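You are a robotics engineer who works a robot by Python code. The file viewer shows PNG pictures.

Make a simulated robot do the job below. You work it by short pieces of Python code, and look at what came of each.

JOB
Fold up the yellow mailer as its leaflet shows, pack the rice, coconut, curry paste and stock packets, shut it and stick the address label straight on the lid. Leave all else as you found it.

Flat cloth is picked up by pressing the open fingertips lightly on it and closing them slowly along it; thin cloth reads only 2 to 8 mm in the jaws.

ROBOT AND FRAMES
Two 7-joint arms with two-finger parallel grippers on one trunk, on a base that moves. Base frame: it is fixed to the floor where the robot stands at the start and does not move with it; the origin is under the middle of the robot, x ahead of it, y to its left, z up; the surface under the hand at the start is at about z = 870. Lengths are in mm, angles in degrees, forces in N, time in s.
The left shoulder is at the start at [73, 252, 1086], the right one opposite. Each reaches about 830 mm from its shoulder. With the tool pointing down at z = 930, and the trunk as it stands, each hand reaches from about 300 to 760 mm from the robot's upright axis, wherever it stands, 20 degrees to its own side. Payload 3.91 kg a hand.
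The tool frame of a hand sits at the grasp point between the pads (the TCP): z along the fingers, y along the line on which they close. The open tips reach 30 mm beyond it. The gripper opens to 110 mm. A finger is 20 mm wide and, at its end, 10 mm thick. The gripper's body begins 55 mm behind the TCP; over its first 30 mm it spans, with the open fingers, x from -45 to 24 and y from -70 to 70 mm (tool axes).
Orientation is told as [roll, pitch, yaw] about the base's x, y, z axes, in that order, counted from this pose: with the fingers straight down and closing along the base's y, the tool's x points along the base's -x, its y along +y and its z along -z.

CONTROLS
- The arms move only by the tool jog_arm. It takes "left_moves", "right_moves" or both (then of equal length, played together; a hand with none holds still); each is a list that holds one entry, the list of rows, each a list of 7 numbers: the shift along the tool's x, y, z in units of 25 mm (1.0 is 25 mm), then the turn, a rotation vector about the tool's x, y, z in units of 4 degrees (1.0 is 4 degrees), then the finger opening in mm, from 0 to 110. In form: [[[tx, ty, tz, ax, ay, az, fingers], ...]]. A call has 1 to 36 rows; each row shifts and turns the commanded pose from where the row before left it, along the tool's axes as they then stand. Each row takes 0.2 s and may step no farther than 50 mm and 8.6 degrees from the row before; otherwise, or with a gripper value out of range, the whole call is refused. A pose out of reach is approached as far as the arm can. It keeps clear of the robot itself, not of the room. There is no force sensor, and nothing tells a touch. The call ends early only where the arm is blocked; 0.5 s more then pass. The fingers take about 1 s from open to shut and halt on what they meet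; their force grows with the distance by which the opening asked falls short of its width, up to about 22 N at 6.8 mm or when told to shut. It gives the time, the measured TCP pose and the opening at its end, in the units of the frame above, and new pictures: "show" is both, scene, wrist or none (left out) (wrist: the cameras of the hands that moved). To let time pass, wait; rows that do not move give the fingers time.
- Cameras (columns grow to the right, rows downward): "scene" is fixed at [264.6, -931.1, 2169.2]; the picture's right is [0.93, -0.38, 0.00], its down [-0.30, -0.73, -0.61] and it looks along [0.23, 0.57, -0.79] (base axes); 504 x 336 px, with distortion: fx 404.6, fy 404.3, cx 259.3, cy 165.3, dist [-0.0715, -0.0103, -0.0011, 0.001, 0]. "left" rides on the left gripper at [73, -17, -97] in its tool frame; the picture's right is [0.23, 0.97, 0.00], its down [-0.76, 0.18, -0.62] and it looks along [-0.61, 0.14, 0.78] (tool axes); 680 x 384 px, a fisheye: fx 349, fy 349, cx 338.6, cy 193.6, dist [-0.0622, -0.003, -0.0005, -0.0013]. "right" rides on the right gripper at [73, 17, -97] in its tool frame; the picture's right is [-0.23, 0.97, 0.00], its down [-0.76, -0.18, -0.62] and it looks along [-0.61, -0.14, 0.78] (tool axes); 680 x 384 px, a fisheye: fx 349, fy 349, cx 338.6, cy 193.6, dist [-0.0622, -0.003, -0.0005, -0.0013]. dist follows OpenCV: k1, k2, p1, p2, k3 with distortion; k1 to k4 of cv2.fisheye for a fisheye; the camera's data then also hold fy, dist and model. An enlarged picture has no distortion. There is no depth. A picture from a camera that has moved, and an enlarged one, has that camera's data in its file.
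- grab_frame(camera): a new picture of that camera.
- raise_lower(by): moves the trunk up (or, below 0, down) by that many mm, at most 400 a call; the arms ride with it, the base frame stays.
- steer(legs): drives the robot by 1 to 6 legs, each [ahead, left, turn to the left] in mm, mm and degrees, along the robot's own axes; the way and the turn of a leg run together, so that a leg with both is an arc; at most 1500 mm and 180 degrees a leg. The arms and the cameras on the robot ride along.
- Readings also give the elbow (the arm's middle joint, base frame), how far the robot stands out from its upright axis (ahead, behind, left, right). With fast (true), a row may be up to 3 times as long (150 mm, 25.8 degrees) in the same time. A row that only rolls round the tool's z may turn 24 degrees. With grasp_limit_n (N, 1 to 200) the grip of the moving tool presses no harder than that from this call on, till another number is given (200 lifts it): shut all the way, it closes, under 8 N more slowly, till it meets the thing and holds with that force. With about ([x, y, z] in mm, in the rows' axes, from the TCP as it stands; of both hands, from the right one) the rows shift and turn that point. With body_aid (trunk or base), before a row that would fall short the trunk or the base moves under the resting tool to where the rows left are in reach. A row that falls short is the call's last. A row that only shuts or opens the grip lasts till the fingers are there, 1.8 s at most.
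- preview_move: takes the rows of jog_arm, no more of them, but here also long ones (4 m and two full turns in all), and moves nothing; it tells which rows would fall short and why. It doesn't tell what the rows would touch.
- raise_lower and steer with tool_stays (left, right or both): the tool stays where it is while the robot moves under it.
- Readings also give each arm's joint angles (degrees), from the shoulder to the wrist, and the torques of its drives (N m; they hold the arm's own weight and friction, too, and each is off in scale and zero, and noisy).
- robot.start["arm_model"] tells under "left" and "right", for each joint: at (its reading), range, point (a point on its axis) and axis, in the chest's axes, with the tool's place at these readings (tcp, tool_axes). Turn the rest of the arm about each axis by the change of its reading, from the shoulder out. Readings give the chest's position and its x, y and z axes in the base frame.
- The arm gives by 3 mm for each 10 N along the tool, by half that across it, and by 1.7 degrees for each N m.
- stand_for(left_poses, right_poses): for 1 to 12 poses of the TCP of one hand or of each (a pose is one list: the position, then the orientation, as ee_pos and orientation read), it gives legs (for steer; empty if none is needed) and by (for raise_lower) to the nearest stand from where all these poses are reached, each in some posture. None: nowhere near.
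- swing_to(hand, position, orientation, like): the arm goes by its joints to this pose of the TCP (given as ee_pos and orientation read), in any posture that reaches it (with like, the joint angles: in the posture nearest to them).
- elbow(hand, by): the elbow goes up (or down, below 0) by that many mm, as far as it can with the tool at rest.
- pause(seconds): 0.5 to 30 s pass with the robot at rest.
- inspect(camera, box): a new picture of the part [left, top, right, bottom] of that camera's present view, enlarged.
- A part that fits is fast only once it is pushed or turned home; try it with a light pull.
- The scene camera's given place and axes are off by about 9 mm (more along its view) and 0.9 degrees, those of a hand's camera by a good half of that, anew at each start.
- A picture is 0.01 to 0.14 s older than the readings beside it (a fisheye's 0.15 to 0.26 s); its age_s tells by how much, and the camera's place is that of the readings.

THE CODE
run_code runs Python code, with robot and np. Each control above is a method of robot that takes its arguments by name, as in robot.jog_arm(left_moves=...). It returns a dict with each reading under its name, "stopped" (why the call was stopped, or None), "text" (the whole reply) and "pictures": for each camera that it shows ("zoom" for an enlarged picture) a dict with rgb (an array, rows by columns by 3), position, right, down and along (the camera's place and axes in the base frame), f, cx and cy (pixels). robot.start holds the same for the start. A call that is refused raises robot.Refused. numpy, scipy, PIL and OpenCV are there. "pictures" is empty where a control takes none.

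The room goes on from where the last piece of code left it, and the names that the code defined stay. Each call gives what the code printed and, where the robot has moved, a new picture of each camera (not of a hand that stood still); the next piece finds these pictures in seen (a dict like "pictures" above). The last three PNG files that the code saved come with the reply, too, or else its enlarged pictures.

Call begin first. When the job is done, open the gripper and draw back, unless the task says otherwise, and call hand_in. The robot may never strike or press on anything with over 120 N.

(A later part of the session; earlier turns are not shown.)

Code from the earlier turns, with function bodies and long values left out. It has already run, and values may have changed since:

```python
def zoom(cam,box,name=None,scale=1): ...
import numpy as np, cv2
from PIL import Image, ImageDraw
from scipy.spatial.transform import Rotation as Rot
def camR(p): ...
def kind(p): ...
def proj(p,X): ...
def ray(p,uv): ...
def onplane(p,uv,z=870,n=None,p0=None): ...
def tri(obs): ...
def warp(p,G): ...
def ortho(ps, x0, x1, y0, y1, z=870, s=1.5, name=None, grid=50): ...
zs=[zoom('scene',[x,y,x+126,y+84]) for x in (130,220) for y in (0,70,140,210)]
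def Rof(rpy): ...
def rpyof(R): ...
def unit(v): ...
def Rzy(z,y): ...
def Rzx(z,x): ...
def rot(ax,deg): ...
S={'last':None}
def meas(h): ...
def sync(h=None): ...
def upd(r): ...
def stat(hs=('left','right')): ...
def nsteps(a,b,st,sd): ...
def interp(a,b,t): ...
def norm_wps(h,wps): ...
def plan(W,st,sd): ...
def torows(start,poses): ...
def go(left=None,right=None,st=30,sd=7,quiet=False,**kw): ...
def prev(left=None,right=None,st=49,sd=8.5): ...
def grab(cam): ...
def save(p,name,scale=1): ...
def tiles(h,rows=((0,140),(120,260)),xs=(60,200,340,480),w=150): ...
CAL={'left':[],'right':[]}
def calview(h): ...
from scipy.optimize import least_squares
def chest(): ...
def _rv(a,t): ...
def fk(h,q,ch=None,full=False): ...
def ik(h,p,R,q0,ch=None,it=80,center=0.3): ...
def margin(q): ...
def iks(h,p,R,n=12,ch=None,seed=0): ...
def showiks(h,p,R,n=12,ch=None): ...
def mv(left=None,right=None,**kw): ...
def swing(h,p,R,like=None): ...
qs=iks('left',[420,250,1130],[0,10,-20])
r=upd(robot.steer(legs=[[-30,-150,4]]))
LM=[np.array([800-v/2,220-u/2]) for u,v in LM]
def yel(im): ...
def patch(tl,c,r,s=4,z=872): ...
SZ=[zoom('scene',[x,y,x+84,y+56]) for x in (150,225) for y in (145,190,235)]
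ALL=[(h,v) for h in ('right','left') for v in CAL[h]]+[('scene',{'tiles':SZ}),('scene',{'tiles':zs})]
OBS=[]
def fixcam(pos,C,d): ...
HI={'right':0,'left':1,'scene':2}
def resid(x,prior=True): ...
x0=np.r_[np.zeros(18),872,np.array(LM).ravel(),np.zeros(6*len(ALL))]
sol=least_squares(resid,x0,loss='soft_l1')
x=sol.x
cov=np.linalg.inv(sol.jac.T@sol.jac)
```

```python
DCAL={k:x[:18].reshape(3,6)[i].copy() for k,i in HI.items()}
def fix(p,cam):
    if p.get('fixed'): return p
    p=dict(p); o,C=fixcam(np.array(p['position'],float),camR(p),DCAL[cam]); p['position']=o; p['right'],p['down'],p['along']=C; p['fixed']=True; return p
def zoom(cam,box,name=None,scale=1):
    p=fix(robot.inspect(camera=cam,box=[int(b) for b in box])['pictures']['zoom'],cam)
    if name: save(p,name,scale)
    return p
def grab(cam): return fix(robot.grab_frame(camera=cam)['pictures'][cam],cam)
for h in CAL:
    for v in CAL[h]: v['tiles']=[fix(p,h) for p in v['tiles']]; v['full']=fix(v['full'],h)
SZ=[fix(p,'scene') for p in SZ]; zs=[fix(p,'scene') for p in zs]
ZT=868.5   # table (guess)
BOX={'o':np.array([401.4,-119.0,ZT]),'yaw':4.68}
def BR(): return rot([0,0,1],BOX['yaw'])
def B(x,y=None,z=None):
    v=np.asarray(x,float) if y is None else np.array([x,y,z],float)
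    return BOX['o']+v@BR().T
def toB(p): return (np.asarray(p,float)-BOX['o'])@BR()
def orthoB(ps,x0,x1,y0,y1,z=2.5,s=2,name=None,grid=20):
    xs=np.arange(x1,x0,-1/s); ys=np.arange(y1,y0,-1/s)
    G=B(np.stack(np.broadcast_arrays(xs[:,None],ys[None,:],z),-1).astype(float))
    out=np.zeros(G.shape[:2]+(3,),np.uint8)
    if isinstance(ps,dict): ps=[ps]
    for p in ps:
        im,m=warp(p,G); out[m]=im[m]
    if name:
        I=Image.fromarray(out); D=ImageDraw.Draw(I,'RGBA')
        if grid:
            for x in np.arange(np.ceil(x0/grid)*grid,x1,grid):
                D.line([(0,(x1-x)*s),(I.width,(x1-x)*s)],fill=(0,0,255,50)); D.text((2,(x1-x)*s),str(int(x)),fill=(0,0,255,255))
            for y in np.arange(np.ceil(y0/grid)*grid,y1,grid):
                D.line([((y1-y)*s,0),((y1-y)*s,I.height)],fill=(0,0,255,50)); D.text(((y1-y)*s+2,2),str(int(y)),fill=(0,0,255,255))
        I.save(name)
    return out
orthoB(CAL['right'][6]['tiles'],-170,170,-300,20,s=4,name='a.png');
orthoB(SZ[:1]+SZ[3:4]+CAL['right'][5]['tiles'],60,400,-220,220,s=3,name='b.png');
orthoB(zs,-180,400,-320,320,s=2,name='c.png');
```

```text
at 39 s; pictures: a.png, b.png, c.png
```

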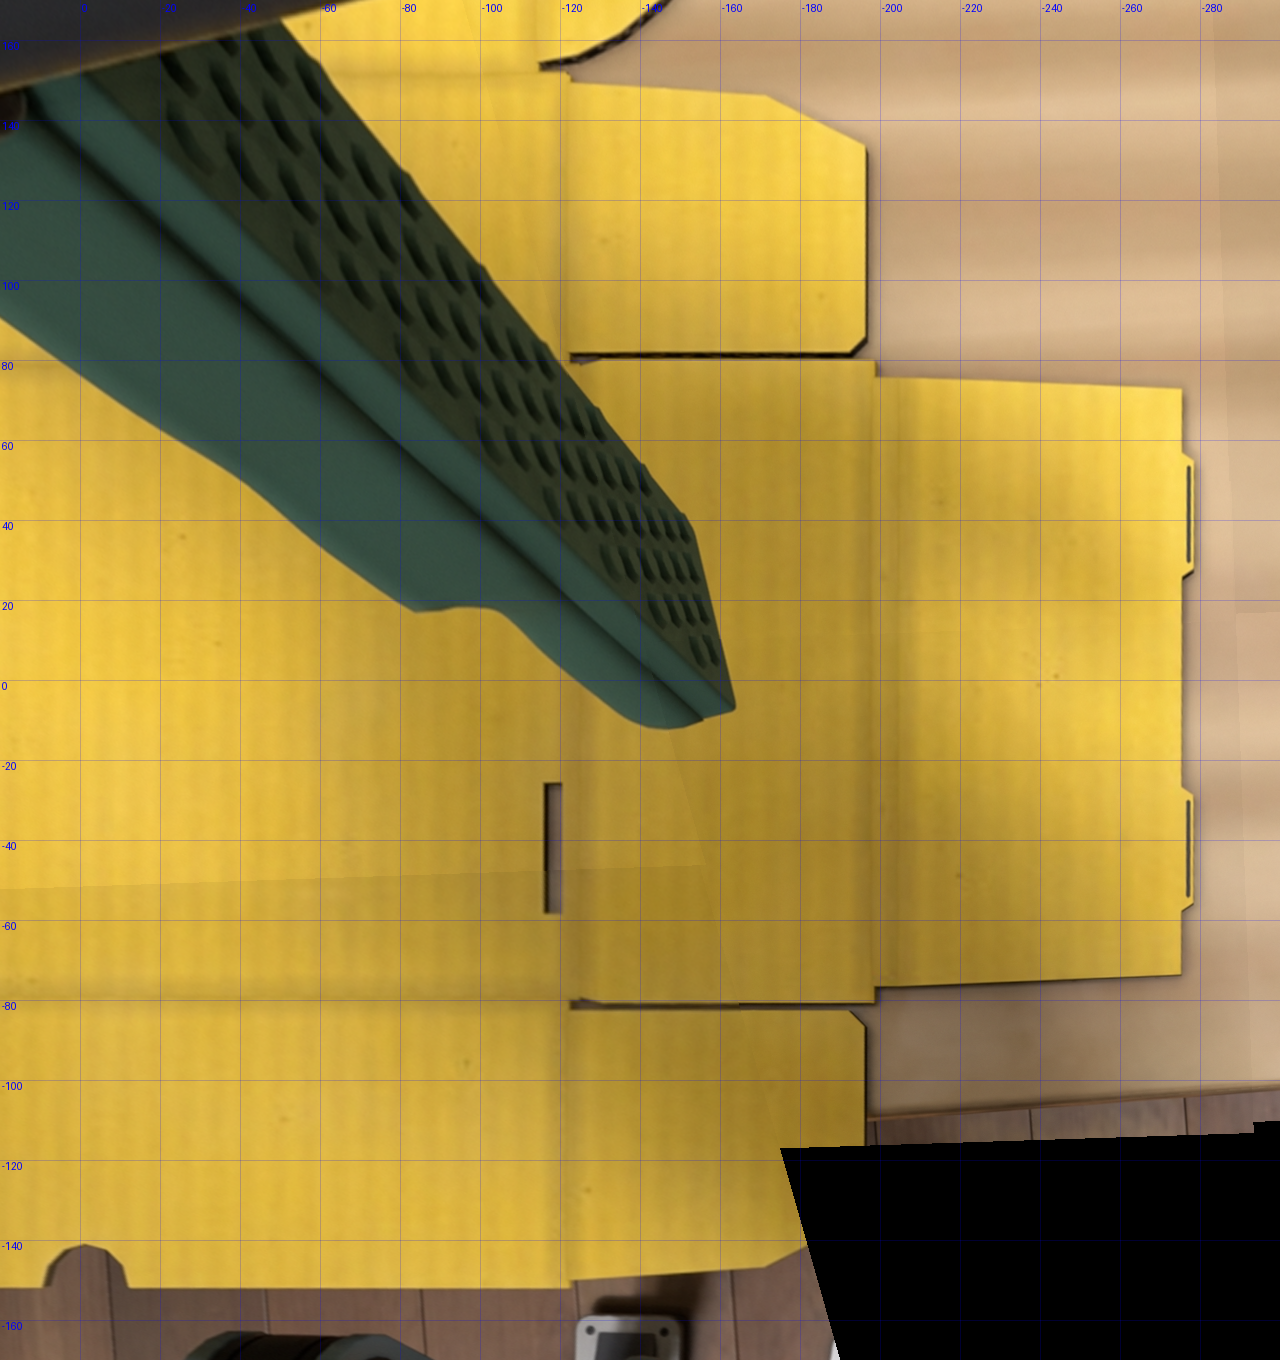

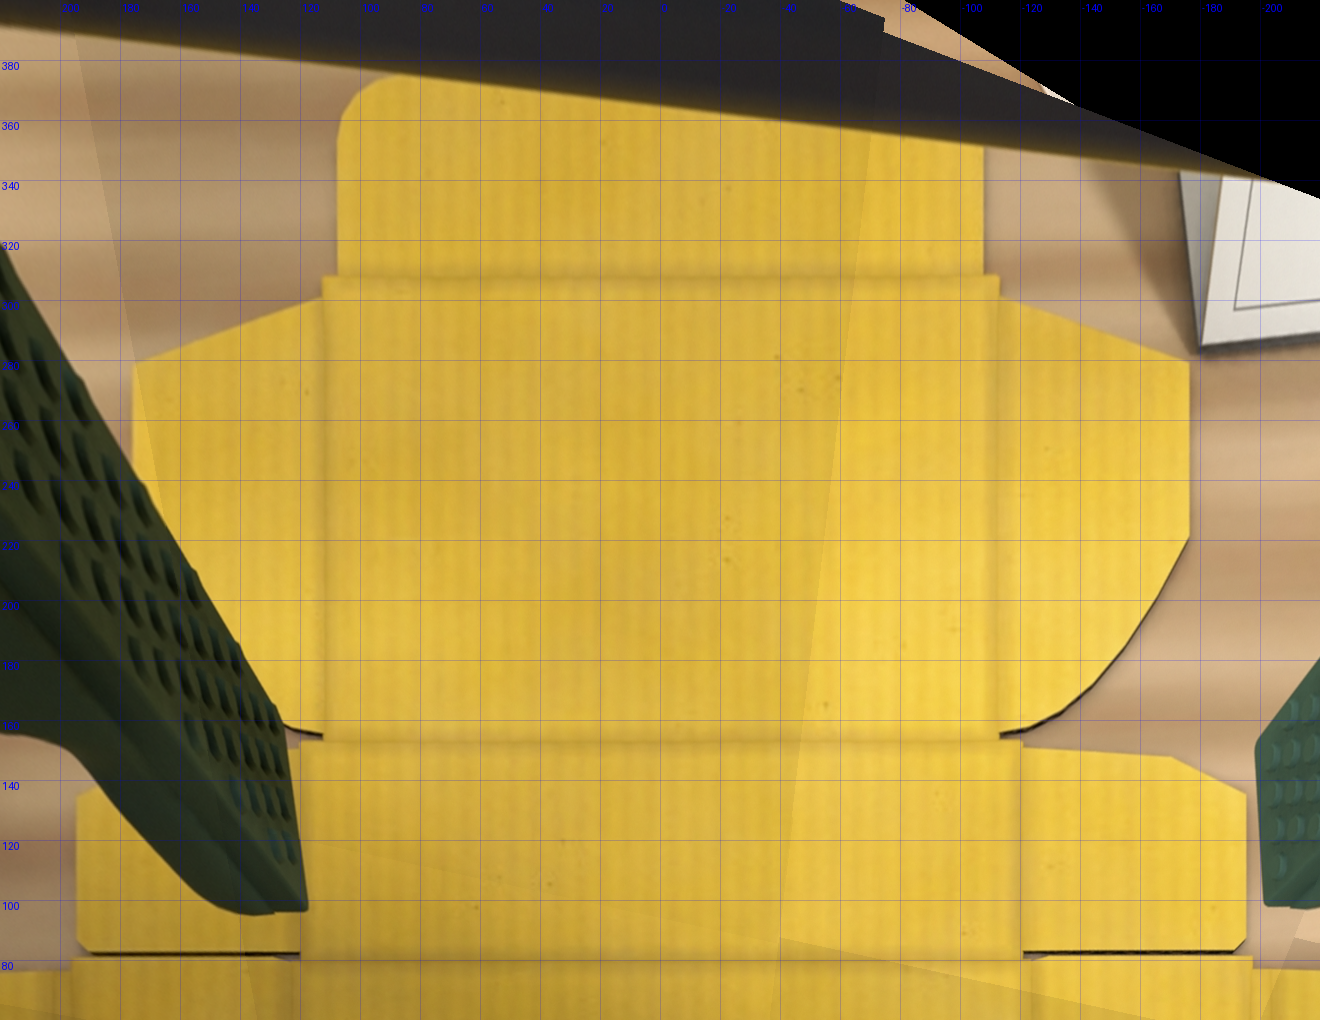

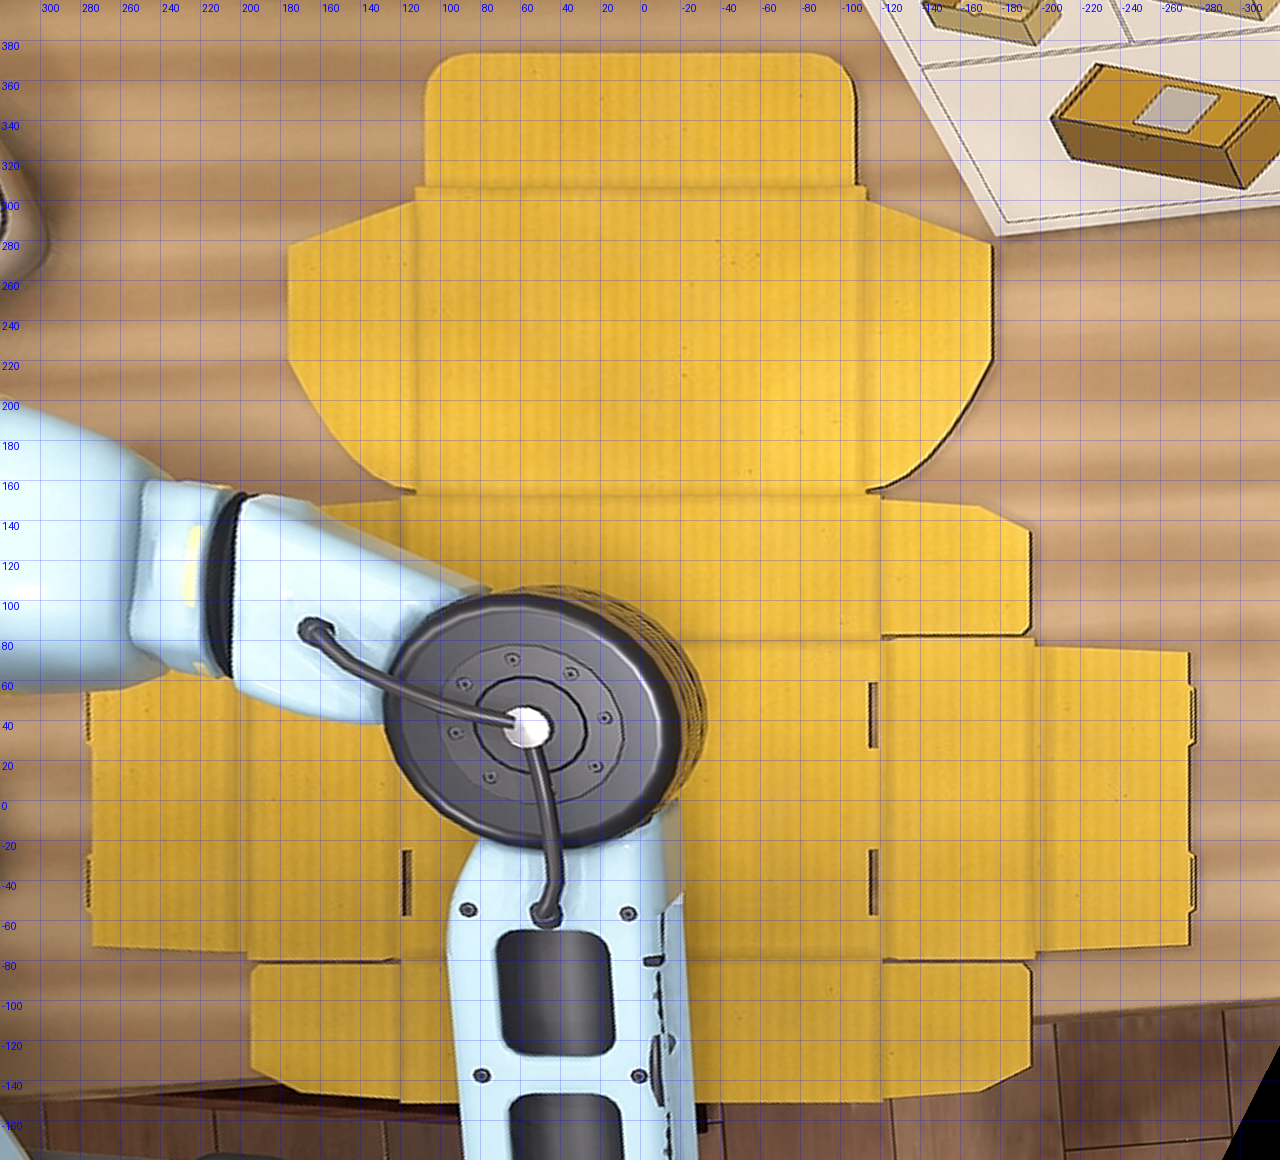

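```python
mv(left=[([380,60,1090],[0,0,-80],0)])
mv(right=[([400,-200,1020],[0,0,90],30)])
def look(cam,P,r=60,name=None,scale=1):
    p=grab(cam); uv=proj(p,np.array(P,float)); d=np.linalg.norm(np.array(P)-p['position']); w=r/d*p['f']
    H,W=p['rgb'].shape[:2]
    hh=w*(2/3 if cam=='scene' else 1)
    box=[max(0,uv[0]-w),max(0,uv[1]-hh),min(W,uv[0]+w),min(H,uv[1]+hh)]
    return zoom(cam,box,name,scale)
pz=look('left',meas('right')[0]+[0,0,20],90,'a.png',1.5)
pz2=look('scene',meas('right')[0]+[0,0,70],200,'b.png',2)
```

```text
left [ 380.5   59.2 1091.5] [-0.2, -0.1, -79.8] g 0.0 err [ 0.5 -0.8  1.5] 0.3 J [104, 43, -88, 111, 94, -93, -16] elb [220, 325, 1259]
right [ 400.9 -197.8 1021.3] [0.4, 0.2, 90.3] g 29.8 err [0.9 2.2 1.3] 0.5 J [98, 26, -93, 103, 87, -86, -8] elb [326, -496, 1233]
at 45 s; pictures: scene, right, left, a.png, b.png
```

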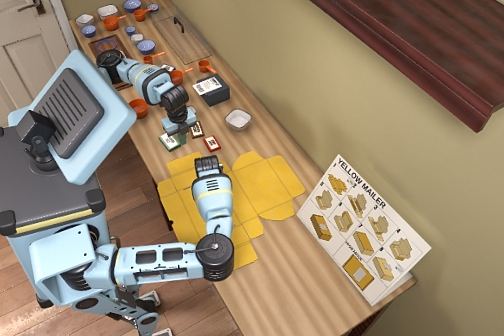

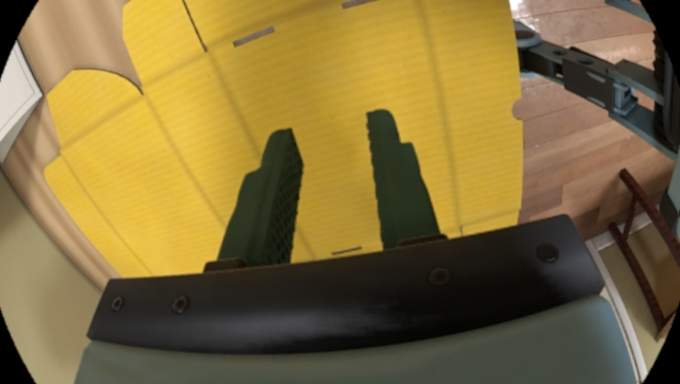

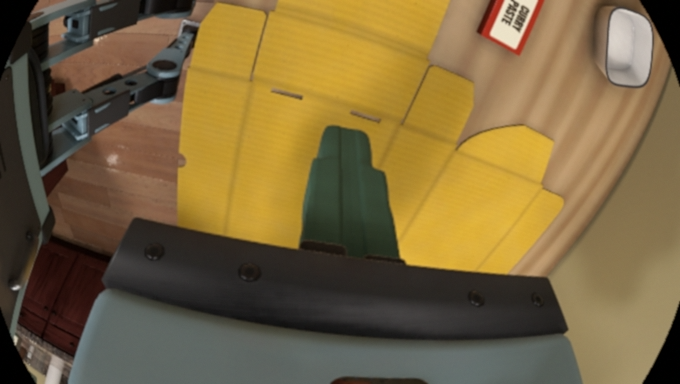

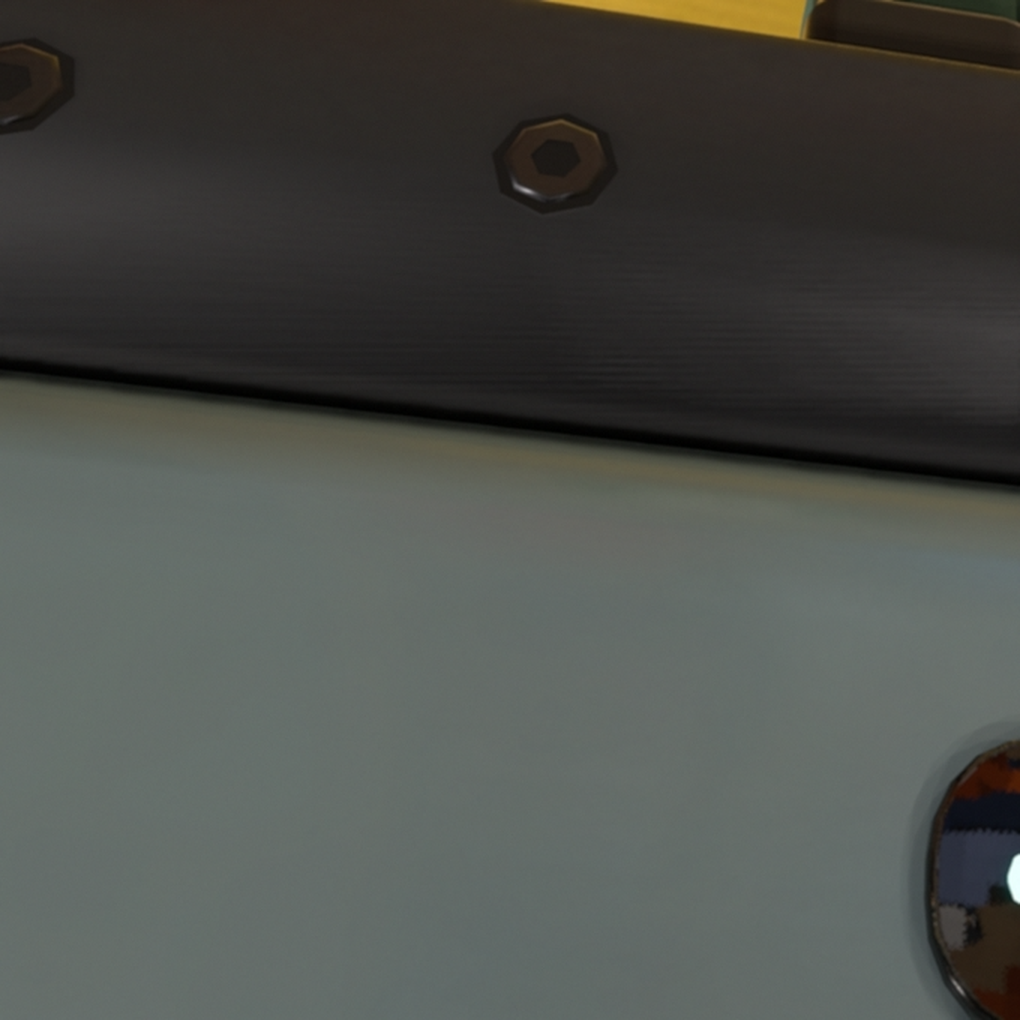

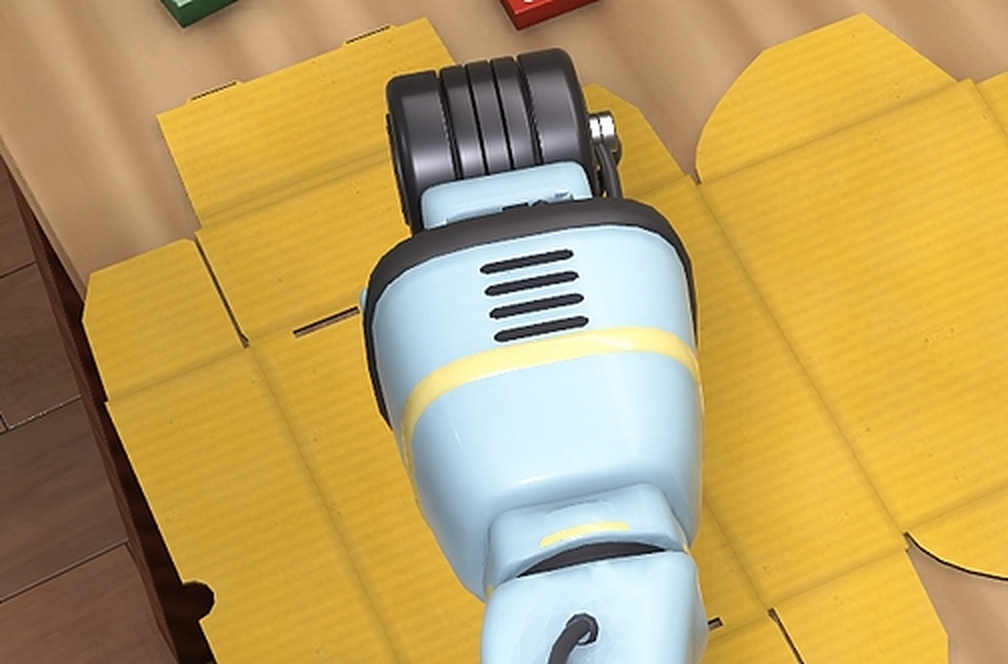

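```python
Rl=Rzx([0,-0.7,-0.7],[0,0.7,-0.7])
mv(left=[([400,50,1120],Rl,110)])
pz=look('left',meas('right')[0]+[0,0,40],130,'a.png',1.5)
pz2=look('left',meas('right')[0]+[0,0,5],50,'b.png',1.5)
```

```text
left [ 400.8   50.8 1121. ] [0.1, -45.3, -90.2] g 109.7 err [0.8 0.8 1. ] 0.3 J [87, 56, -72, 105, 119, -68, -51] elb [157, 374, 1210]
at 47 s; pictures: scene, left, a.png, b.png
```

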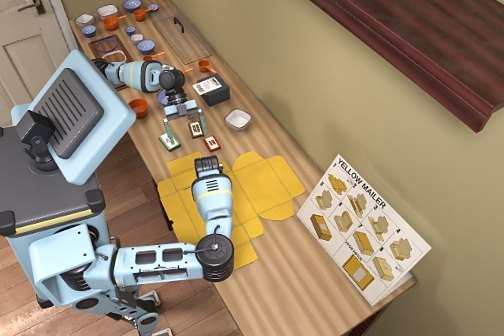

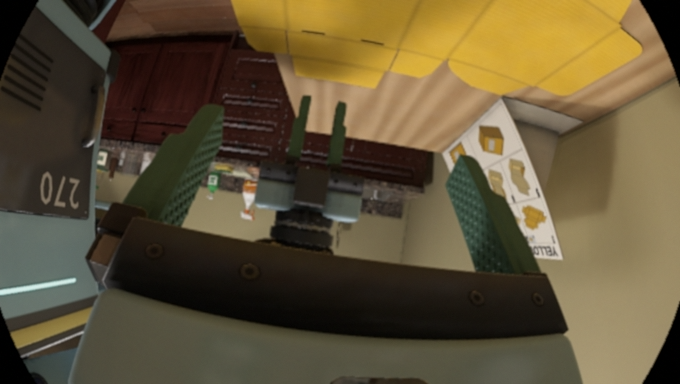

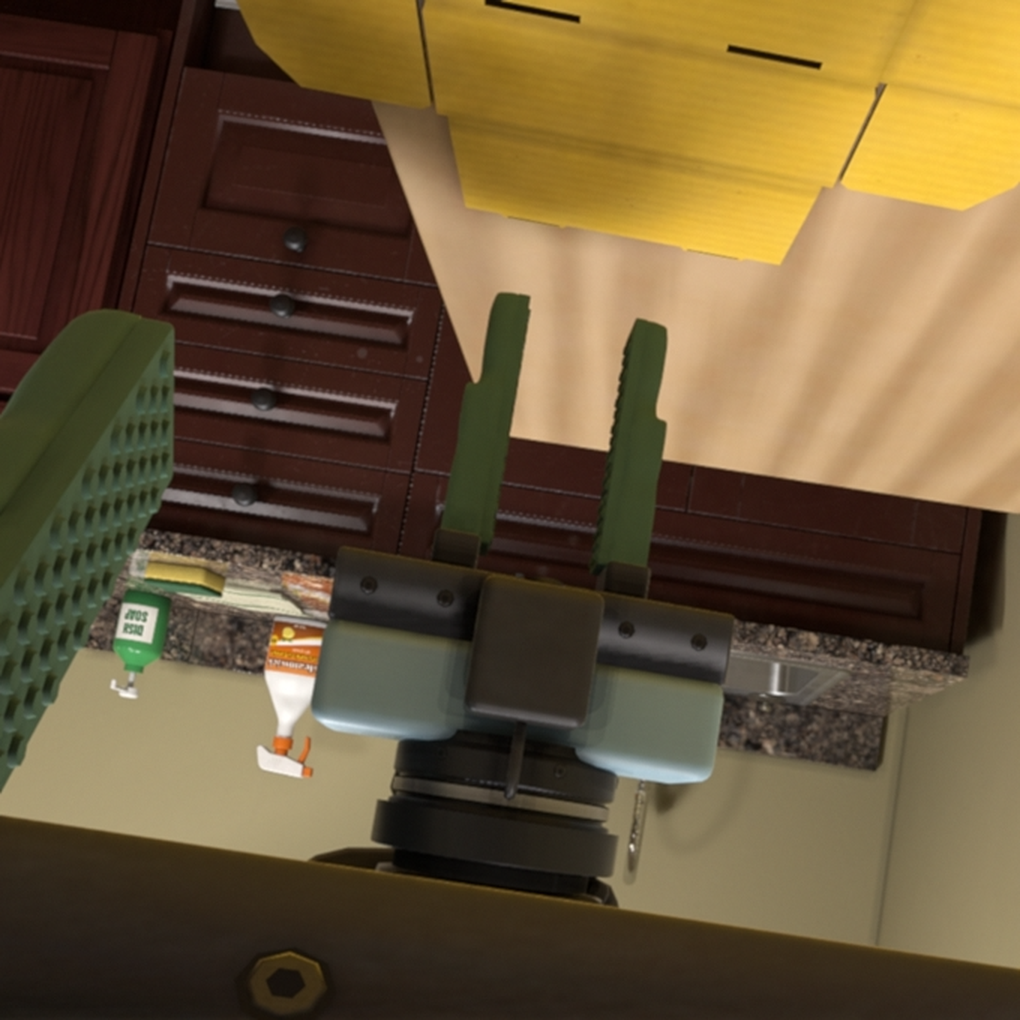

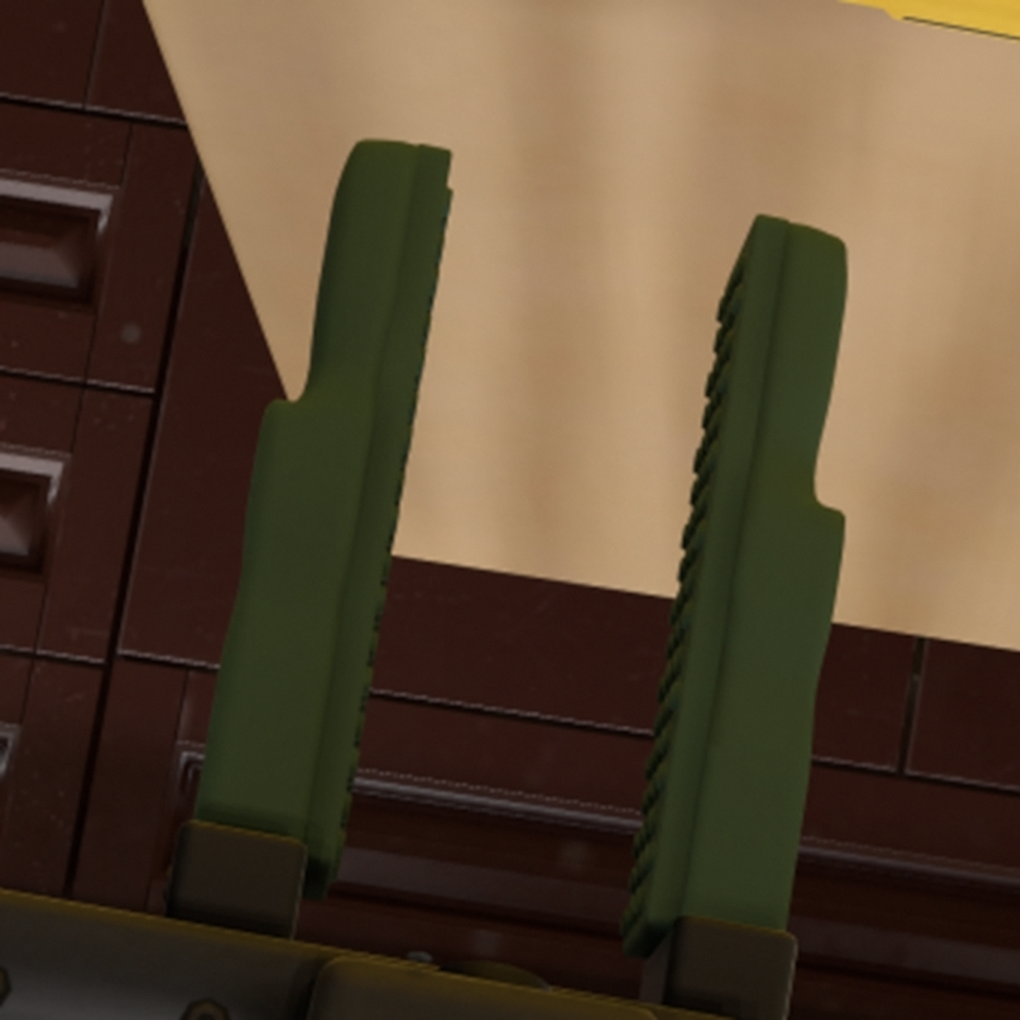

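```python
lib4 = r'''
def vcam(pos,P,r,W=900,H=700,up=(0,0,1)):
    a=unit(np.array(P)-pos); up=np.array(up,float)
    if abs(a@unit(up))>0.97: up=BR()@[1.,0,0]
    rt=unit(np.cross(a,up)); dn=np.cross(a,rt); f=W/2/r*np.linalg.norm(np.array(P)-pos)
    return {'position':pos,'right':rt,'down':dn,'along':a,'f':f,'cx':W/2,'cy':H/2,'fixed':True}
def view(cam,P,r=150,name=None,W=900,H=700,up=(0,0,1),lines=None,n=1):
    full=grab(cam); v=vcam(full['position'],P,r,W,H,up)
    u,w=np.meshgrid(np.arange(W),np.arange(H))
    G=v['position']+1000*np.stack([(u-v['cx'])/v['f'],(w-v['cy'])/v['f'],np.ones((H,W))],-1)@camR(v)
    out,m=warp(full,G); out[~m]=0
    uv=proj(full,G[::20,::20]).reshape(-1,2); hh,ww=full['rgb'].shape[:2]
    l,t=np.clip(uv.min(0)-3,0,[ww,hh]); rr,b=np.clip(uv.max(0)+3,0,[ww,hh])
    if cam!='scene': b=min(b,290)
    if rr-l>8 and b-t>8:
        for i in range(n):
            for j in range(n):
                try:
                    z=zoom(cam,[max(0,l+(rr-l)*i/n-2),max(0,t+(b-t)*j/n-2),min(ww,l+(rr-l)*(i+1)/n+2),min(hh,t+(b-t)*(j+1)/n+2)]); im,m=warp(z,G); out[m]=im[m]
                except robot.Refused as e: print('zoom refused',e)
    v['rgb']=out
    if name: draw(v,name,lines)
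    return v
def draw(v,name,lines=None,pts=None):
    I=Image.fromarray(v['rgb']); D=ImageDraw.Draw(I,'RGBA')
    for L in (lines or []):
        uv=proj(v,np.array(L))
        if np.abs(uv).max()<2e4: D.line([tuple(a) for a in uv],fill=(0,60,255,170),width=1)
    for P in (pts if pts is not None else []):
        a,b=proj(v,np.array(P)); D.ellipse([a-3,b-3,a+3,b+3],outline=(255,0,0,255))
    I.save(name)
TH=2.0
ANG=dict(F=0,K=0,L=0,T=0,eFl=0,eFr=0,eKl=0,eKr=0,Sl=0,Sr=0,Pl=0,Pr=0,Il=0,Ir=0,Dl=0,Dr=0)
def hinge(p,ax,deg):
    M=np.eye(4); R=rot(ax,deg); M[:3,:3]=R; p=np.array([p[0],p[1],TH/2]); M[:3,3]=p-R@p; return M
def frames(A=None):
    a=dict(ANG); a.update(A or {}); T={'base':np.eye(4)}
    T['F']=hinge((-79.5,0),(0,1,0),a['F']); T['K']=hinge((79.5,0),(0,-1,0),a['K'])
    T['L']=T['K']@hinge((152.5,0),(0,-1,0),a['L']); T['T']=T['L']@hinge((307.5,0),(0,-1,0),a['T'])
    for s,c in ((1,'l'),(-1,'r')):
        T['eF'+c]=T['F']@hinge((0,s*120.5),(s,0,0),a['eF'+c]); T['eK'+c]=T['K']@hinge((0,s*120.5),(s,0,0),a['eK'+c])
        T['S'+c]=hinge((0,s*123.5),(s,0,0),a['S'+c]); T['P'+c]=T['S'+c]@hinge((0,s*197),(s,0,0),a['P'+c]); T['I'+c]=T['P'+c]@hinge((0,s*203.5),(s,0,0),a['I'+c])
        T['D'+c]=T['L']@hinge((0,s*112.5),(s,0,0),a['D'+c])
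    return T
POLY={'base':[(-79.5,-123.5),(79.5,-123.5),(79.5,123.5),(-79.5,123.5)],'F':[(-79.5,-120.5),(-152,-120.5),(-152,120.5),(-79.5,120.5)],'K':[(79.5,-120.5),(152.5,-120.5),(152.5,120.5),(79.5,120.5)],
 'L':[(152.5,-112.5),(307.5,-112.5),(307.5,112.5),(152.5,112.5)],'T':[(307.5,-107.5),(355,-107.5),(369,-101),(374.5,-88),(374.5,88),(369,101),(355,107.5),(307.5,107.5)]}
for s,c in ((1,'l'),(-1,'r')):
    e=[(82.5,120.5),(82.5,191),(86.5,195),(134.5,195),(147,170),(150,120.5)]
    POLY['eK'+c]=[(a,s*b) for a,b in e]; POLY['eF'+c]=[(-a,s*b) for a,b in e]
    POLY['S'+c]=[(a,s*b) for a,b in [(-80.5,123.5),(80.5,123.5),(80.5,197),(-80.5,197)]]
    POLY['P'+c]=[(a,s*b) for a,b in [(-76.5,197),(76.5,197),(76.5,203.5),(-76.5,203.5)]]
    POLY['I'+c]=[(a,s*b) for a,b in [(-76.5,203.5),(76.5,203.5),(73,274),(57,274),(55,277),(28,277),(26,274),(-26,274),(-28,277),(-55,277),(-57,274),(-73,274)]]
    POLY['D'+c]=[(a,s*b) for a,b in [(155.5,112.5),(157,122),(162,133),(171,144),(184,154),(201,165),(221,176),(279,176),(301,112.5)]]
def pp(name,xy,A=None,off=0.):
    xy=np.atleast_2d(np.array(xy,float)); M=frames(A)[name]
    return np.c_[xy,np.full(len(xy),TH/2+off)]@M[:3,:3].T+M[:3,3]
def wire(A=None,only=None):
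    return [B(pp(k,POLY[k]+POLY[k][:1],A)) for k in POLY if only is None or k in only]
def tipwire(h):
    p,R=meas(h); g=S['last'][h+'_gripper_width']/2; out=[]
    for s in (1,-1):
        out.append(np.array([(10,s*g,0),(10,s*g,30),(10,s*(g+10),30),(-10,s*(g+10),30),(-10,s*g,30),(10,s*g,30)])@R.T+p)
    return out
def RB(rpy): return BR()@Rof(rpy)
def RBz(z,x=None,y=None): return BR()@(Rzx(z,x) if x is not None else Rzy(z,y))
def tip(P,R,g=None,off=(0,0,30)): return (B(P)-R@np.array(off,float),R,g)
def tipnow(h,off=(0,0,30)):
    p,R=meas(h); return toB(p+R@np.array(off,float))
'''
open('lib4.py','w').write(lib4); exec(lib4)
draw(pz2,'a.png',tipwire('right'))
mv(right=[([380,-330,1050],[0,0,45],0)])
RL=RB([0,0,-90])
mv(left=[tip([10,70,120],RL,30),tip([10,70,15],RL,30)])
for z in (10,7,5,3,1,-1,-3):
    go(left=[tip([10,70,z],RL)],quiet=True); print(z,tipnow('left'),S['last']['left_joint torques'])
```

```text
right [ 379.6 -329.1 1052.6] [0.4, -0.2, 45.0] g 0.0 err [-0.4  0.9  2.6] 0.4 J [102, 49, -93, 119, 90, -88, 29] elb [270, -619, 1252]
left [404.9 -48.9 914.7] [-0.2, -0.1, -85.4] g 29.6 err [-0.8 -0.5  1.2] 0.2 J [89, 22, -100, 94, 79, -77, -16] elb [275, 218, 1183]
10 [ 8.24 69.4  11.  ] [17.11, -0.42, 7.93, 0.79, -0.28, 0.03, -0.05]
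7 [ 9.18 70.43  8.6 ] [16.96, -0.94, 7.96, 0.48, -0.22, 0.05, -0.11]
5 [ 9.17 67.92  7.9 ] [16.66, -0.73, 8.07, 0.6, -0.24, 0.06, -0.09]
3 [ 8.98 68.69  5.3 ] [16.23, -1.07, 7.44, 0.92, -0.1, 0.24, -0.09]
1 [ 8.99 68.74  5.3 ] [15.85, 0.21, 6.41, 0.48, -0.22, 0.15, -0.03]
-1 [ 9.04 68.69  5.2 ] [13.27, -0.27, 5.2, -0.86, -0.5, 0.27, -0.09]
-3 [ 9.04 68.69  5.2 ] [11.7, -0.05, 3.82, -1.07, -0.83, 0.63, -0.16]
at 54 s; pictures: scene, right, left, a.png
```

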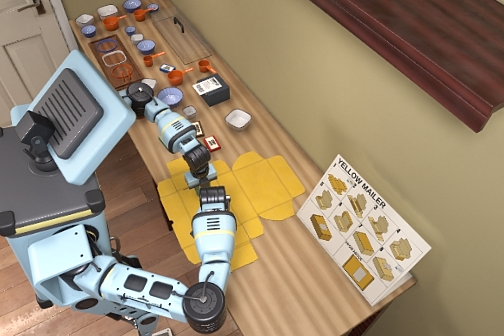

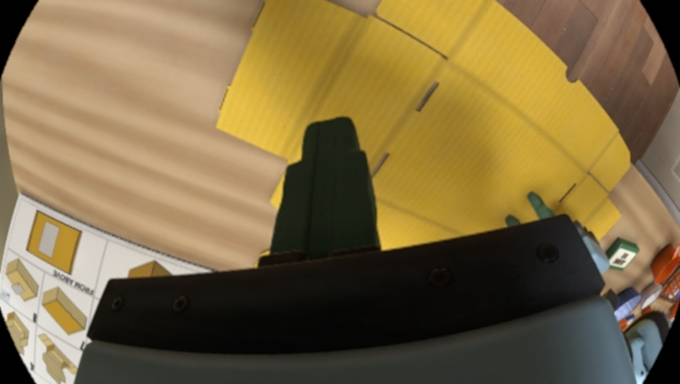

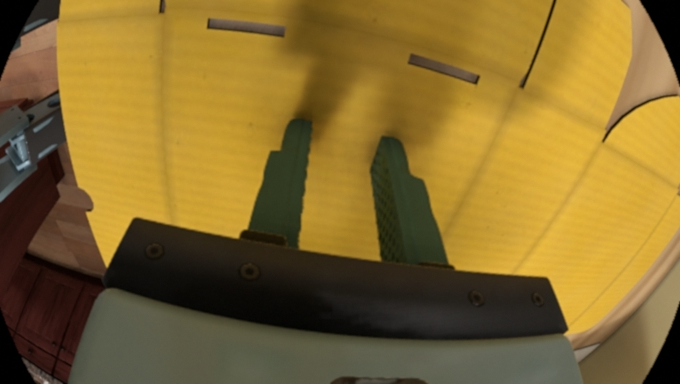

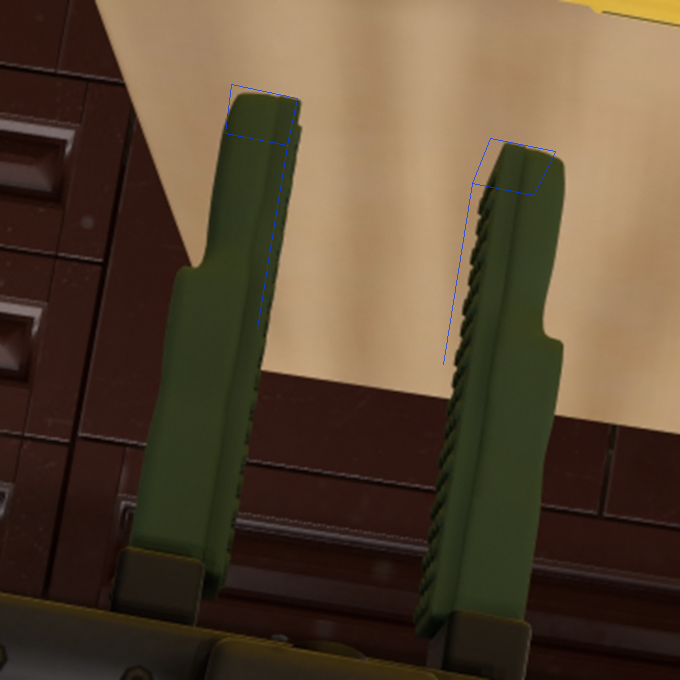

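```python
def resid2(x): return np.r_[resid(x),(x[18]-873.4)/0.3]
sol=least_squares(resid2,x,loss='linear'); x=sol.x
print(x[:18].reshape(3,6),x[18],np.std(resid(x,False))*0.4); Lm=x[19:19+2*len(LM)].reshape(-1,2); print(Lm[:4].mean(0))
DCAL={k:x[:18].reshape(3,6)[i].copy() for k,i in HI.items()}
BOX['o']=np.r_[Lm[:4].mean(0),871.4]
sync_l=tipnow('left'); print(sync_l)
v=view('left',B(0,117,2),60,'a.png',lines=wire()+tipwire('left'),up=BR()@[0,-1,0.3])
for nm,R in [('camdown',RBz([.7,0.0,-.7],x=[-1,0,0])),('camup',RBz([.7,0,-.7],x=[1,0,0])),('camdown30',RBz([.65,0.3,-.7],x=[-1,0,0])),('camup30',RBz([.65,0.3,-.7],x=[1,0,1]))]:
    print(nm); w=tip([-135,-70,-15],R); showiks('right',w[0],w[1]); print(prev(right=[tip([-190,-120,50],R),w]))
```

```text
[[  2.52   1.3   -0.38  -0.25  -0.07  -0.32]
 [ -0.67  -0.65  -9.76  -0.14  -0.18   0.33]
 [-10.26   4.29 -17.75   0.06   0.96  -0.24]] 873.2568972383538 0.16054691995244852
[ 401.41 -119.33]
[ 9.06 69.01  2.3 ]
camdown
   [ -7  10 -48 131 -38 -79  43] m 13 elb [ -67. -445.  926.] wr [ 118. -213. 1012.]
   [ 17  24 -70 131 -28 -94  67] m 13 elb [  62. -507.  936.] wr [ 118. -213. 1012.]
   [  94   -2 -142  131 -156   98  -27] m 5 elb [ 332. -346. 1190.] wr [ 118. -213. 1012.]
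right hand would fall short: row 4, 5, 6, 7, 8 (row 4: joint 4 at its end (1 is at the shoulder); short by 15.0 mm and 4.0 degrees; another posture of the arm reaches the last pose; with body_aid the robot looks for a place from which the rows are in reach)
camup
   [-14   3 -42 131 140  72  34] m 13 elb [-109. -408.  936.] wr [ 118. -213. 1012.]
   [   6   19  -60  131  -33  -88 -124] m 13 elb [   5. -487.  926.] wr [ 118. -213. 1012.]
right hand would fall short: row 11, 12, 13, 14, 15, 16 (row 11: joint 4 at its end (1 is at the shoulder); short by 9.0 mm and 6.0 degrees; another posture of the arm reaches the last pose; with body_aid the robot looks for a place from which the rows are in reach)
camdown30
   [ -7  20 -40 136 -12 -66  54] m 8 elb [ -61. -505.  938.] wr [ 136. -277. 1010.]
   [  5  31 -53 136 -14 -70  71] m 8 elb [   8. -552.  951.] wr [ 136. -277. 1010.]
   [ 33  40 -82 136 -13 -76  98] m 8 elb [ 129. -586.  998.] wr [ 136. -277. 1010.]
right hand would fall short: row 4, 5, 6, 7, 8 (row 4: joint 4 at its end (1 is at the shoulder); short by 9.0 mm and 3.0 degrees; another posture of the arm reaches the last pose; with body_aid the robot looks for a place from which the rows are in reach)
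camup30
   [  23   39  -72  136  -14  -74 -106] m 8 elb [  91. -581.  980.] wr [ 136. -277. 1010.]
   [-29 -21 -16 136  -2 -59 162] m 2 elb [-172. -289.  991.] wr [ 136. -277. 1010.]
right hand would fall short: row 9, 10, 11, 12, 13, 14, 15, 16, 17 (row 9: joint 4 at its end (1 is at the shoulder); short by 13.0 mm and 8.0 degrees; another posture of the arm reaches the last pose; with body_aid the robot looks for a place from which the rows are in reach)
at 54 s; pictures: scene, a.png
```

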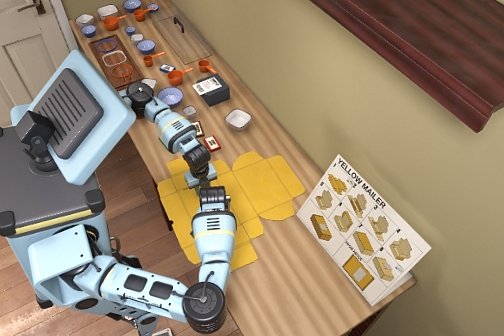

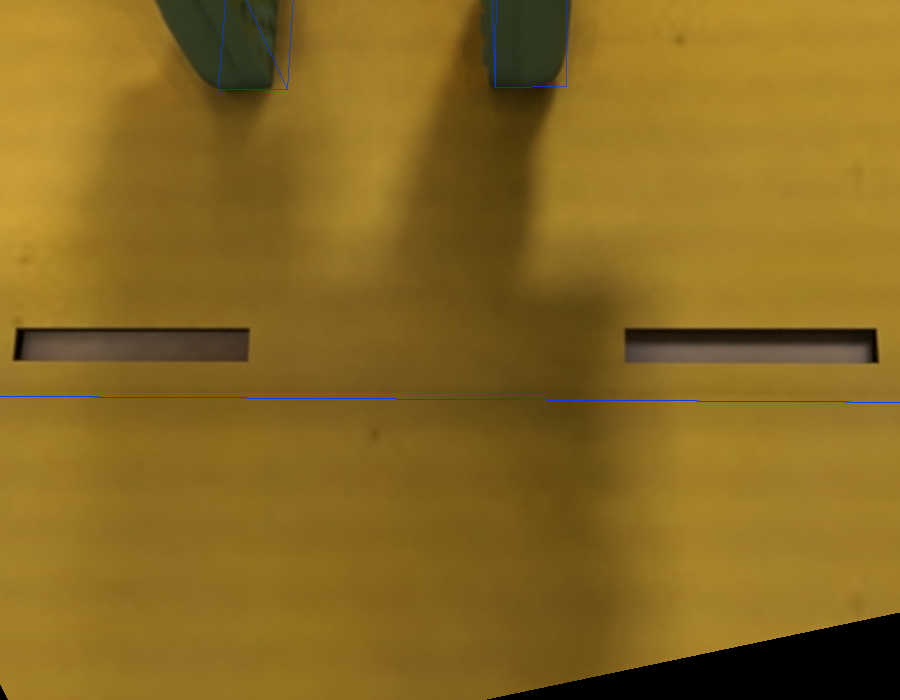

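```python
go(left=[tip([10,70,60],RL)])
r=upd(robot.steer(legs=[[-100,0,0]])); sync()
r=upd(robot.raise_lower(by=-50)); sync(); print(r['robot x, y, heading'],r['chest position'],r['chest axes']); stat(); print(tipnow('left'))
RR=RBz([.62,0.35,-.7],x=[-1,-0.5,0])
w=tip([-135,-70,-15],RR); showiks('right',w[0],w[1]); print(prev(right=[tip([-200,-120,50],RR),w]))
print(prev(left=[tip([10,70,60],RL),tip([10,70,0],RL)]))
```

```text
left [405.5 -47.3 962.9] [-0.1, -0.1, -85.5] g 29.6 err [-0.2  1.4  1.5] 0.2 J [93, 24, -97, 97, 82, -81, -15] elb [276, 229, 1204]
[-124.8, -162.3, 4.2] [-98.2, -158.9, 1201.3] [[0.9342, 0.0718, -0.3494], [-0.0767, 0.9971, 0.0], [0.3484, 0.0268, 0.937]]
left [303.6 -52.9 913.6] [0.1, -0.3, -85.4] g 29.6 err [0. 0. 0.] 0.0 J [84, 24, -74, 105, 68, -100, -14] elb [177, 228, 1060]
right [ 279.5 -335.9 1003.8] [0.0, -0.1, 45.1] g 0.0 err [0. 0. 0.] 0.0 J [87, 48, -63, 126, 82, -106, 32] elb [185, -619, 1109]
[-92.01  74.03  12.2 ]
   [ 17  16 -33 135   4 -78  15] m 9 elb [ -51. -482.  868.] wr [ 143. -288. 1011.]
   [ 34  33 -52 135   6 -76  40] m 9 elb [  38. -562.  914.] wr [ 143. -288. 1011.]
   [ 68  43 -88 135   7 -72  71] m 9 elb [ 150. -597. 1015.] wr [ 143. -288. 1011.]
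right hand would fall short: row 3, 4, 5, 6 (row 3: joint 4 at its end (1 is at the shoulder); short by 5.0 mm and 2.0 degrees; another posture of the arm reaches the last pose; with body_aid the robot looks for a place from which the rows are in reach)
every row is in reach
at 58 s; pictures: scene, right, left
```

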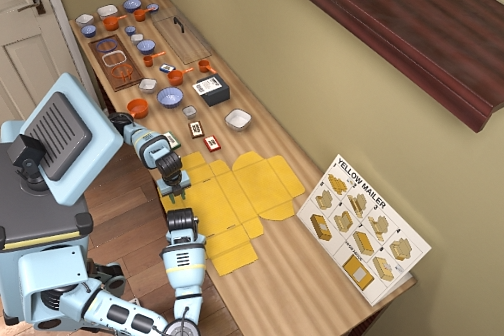

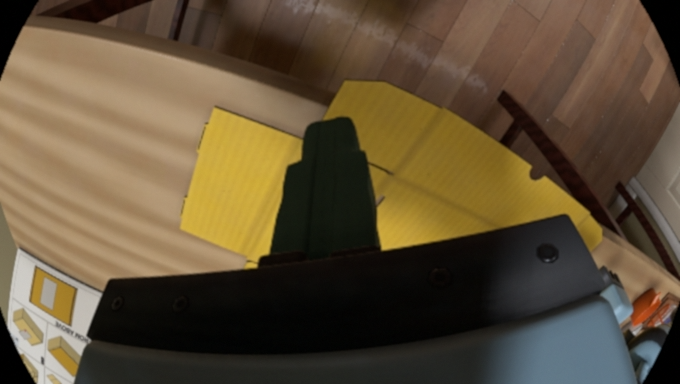

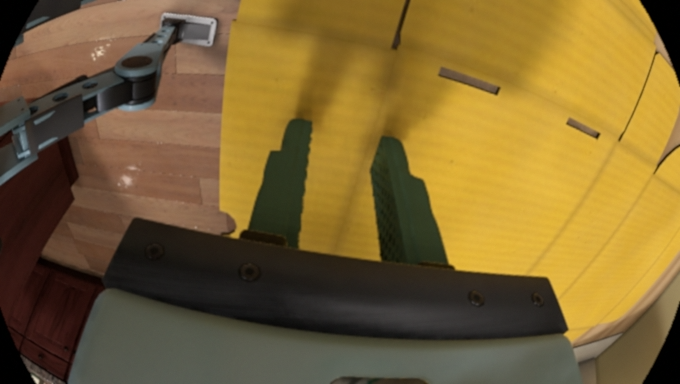

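```python
go(left=[tip([-70,74,80],RL)])
r=upd(robot.steer(legs=[[-70,0,0]])); sync()
print(r['robot x, y, heading'],r['chest position']); stat()
def push_pts(name,xy,key,angs,off,A=None):
    return [pp(name,xy,{**(A or {}),key:a},off)[0] for a in angs]
def tipcontact(P,n,R,g=0):
    # TCP such that the foremost corner of the closed tip (towards n, box frame) touches P
    nb=R.T@(BR()@np.array(n,float)); c=np.array([10*np.tanh(nb[0]*8),(g/2+10)*np.tanh(nb[1]*8),30])
    return (B(P)-R@c,R,g)
def nrm(name,A=None): return frames(A)[name][:3,2]
mv(left=[tip([10,70,40],RL,30),tip([10,70,8],RL,30)])
path=[tip([-205,-110,30],RR,0),tip([-185,-90,-22],RR),tip([-140,-70,-24],RR)]
print(prev(right=path))
for a in (0,30,60,90,120):
    w=tipcontact(pp('F',(-137,-70),{'F':a},-1)[0],nrm('F',{'F':a}),RR); print(a,toB(w[0]+RR@[0,0,30]))
```

```text
left [326.3 -53.8 982.4] [-0.4, 0.2, -85.4] g 29.6 err [ 0.7 -2.5  1. ] 0.5 J [96, 23, -76, 102, 79, -101, -14] elb [198, 223, 1119]
[-197.6, -168.8, 4.4] [-168.7, -164.5, 1199.2]
left [255.5 -59.9 983. ] [-0.3, 0.2, -85.4] g 29.6 err [0. 0. 0.] 0.0 J [96, 23, -76, 102, 79, -101, -14] elb [132, 215, 1120]
right [ 207.  -342.  1003.5] [0.0, 0.0, 45.2] g 0.0 err [0. 0. 0.] 0.0 J [87, 48, -63, 126, 82, -106, 32] elb [117, -624, 1111]
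left [405.9 -49.6 909.6] [-0.3, -0.2, -85.4] g 29.6 err [ 0.2 -0.9  0.2] 0.4 J [95, 7, -77, 53, 72, -90, -45] elb [157, 126, 1112]
every row is in reach
0 [-141.71  -76.27   -7.31]
30 [-140.22  -64.84   22.23]
60 [-120.    -63.94   43.69]
90 [-91.4 -63.9  51.9]
120 [-62.02 -63.69  45.23]
at 62 s; pictures: scene, right, left
```

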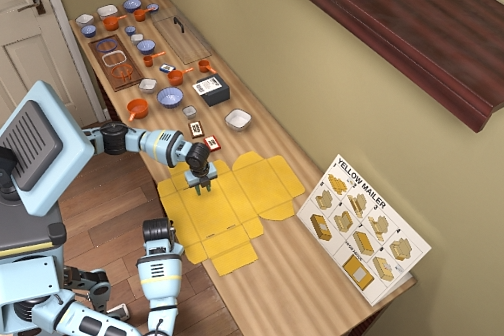

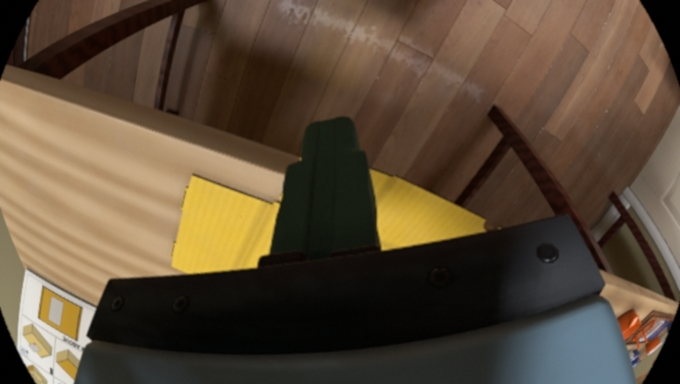

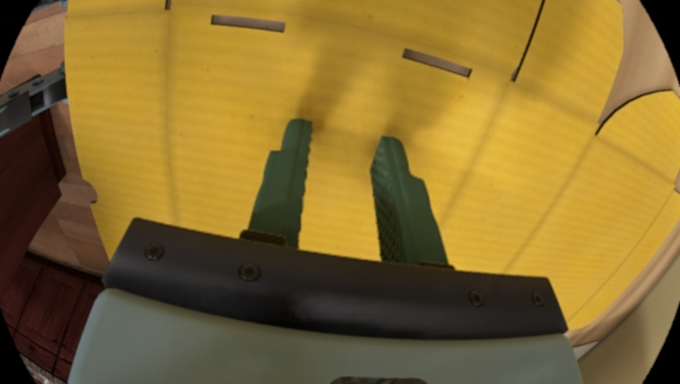

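```python
go(left=[tip([10,70,-6],RL)],st=5); print(tipnow('left'))
mv(right=path,st=20)
v=view('right',B(-150,-70,0),90,'a.png',lines=wire()+tipwire('right'))
arc=lambda angs:[tipcontact(pp('F',(-137,-70),{'F':a},-1)[0],nrm('F',{'F':a}),RR) for a in angs]
mv(right=arc([0,10,20,30,45]),st=8)
v=view('scene',B(-60,0,30),260,'b.png',lines=wire({'F':45}))
```

```text
left [404.9 -49.1 903. ] [0.1, -0.1, -85.3] g 28.9 err [-0.8 -0.4  7.6] 0.1 J [95, 7, -77, 52, 71, -89, -46] elb [155, 124, 1112]
[ 9.26 69.66  1.6 ]
right [ 247.5 -214.9  867.1] [4.1, -45.2, 28.6] g 0.0 err [-2.4 -2.4 -1.3] 0.3 J [61, 40, -74, 124, 15, -66, 57] elb [68, -589, 993]
right [ 260.6 -206.4  924.1] [4.1, -45.0, 28.4] g 0.0 err [ 2.9 -0.5 -2.7] 0.3 J [68, 38, -70, 128, 23, -73, 56] elb [95, -581, 1012]
at 68 s; pictures: scene, right, left, a.png, b.png
```

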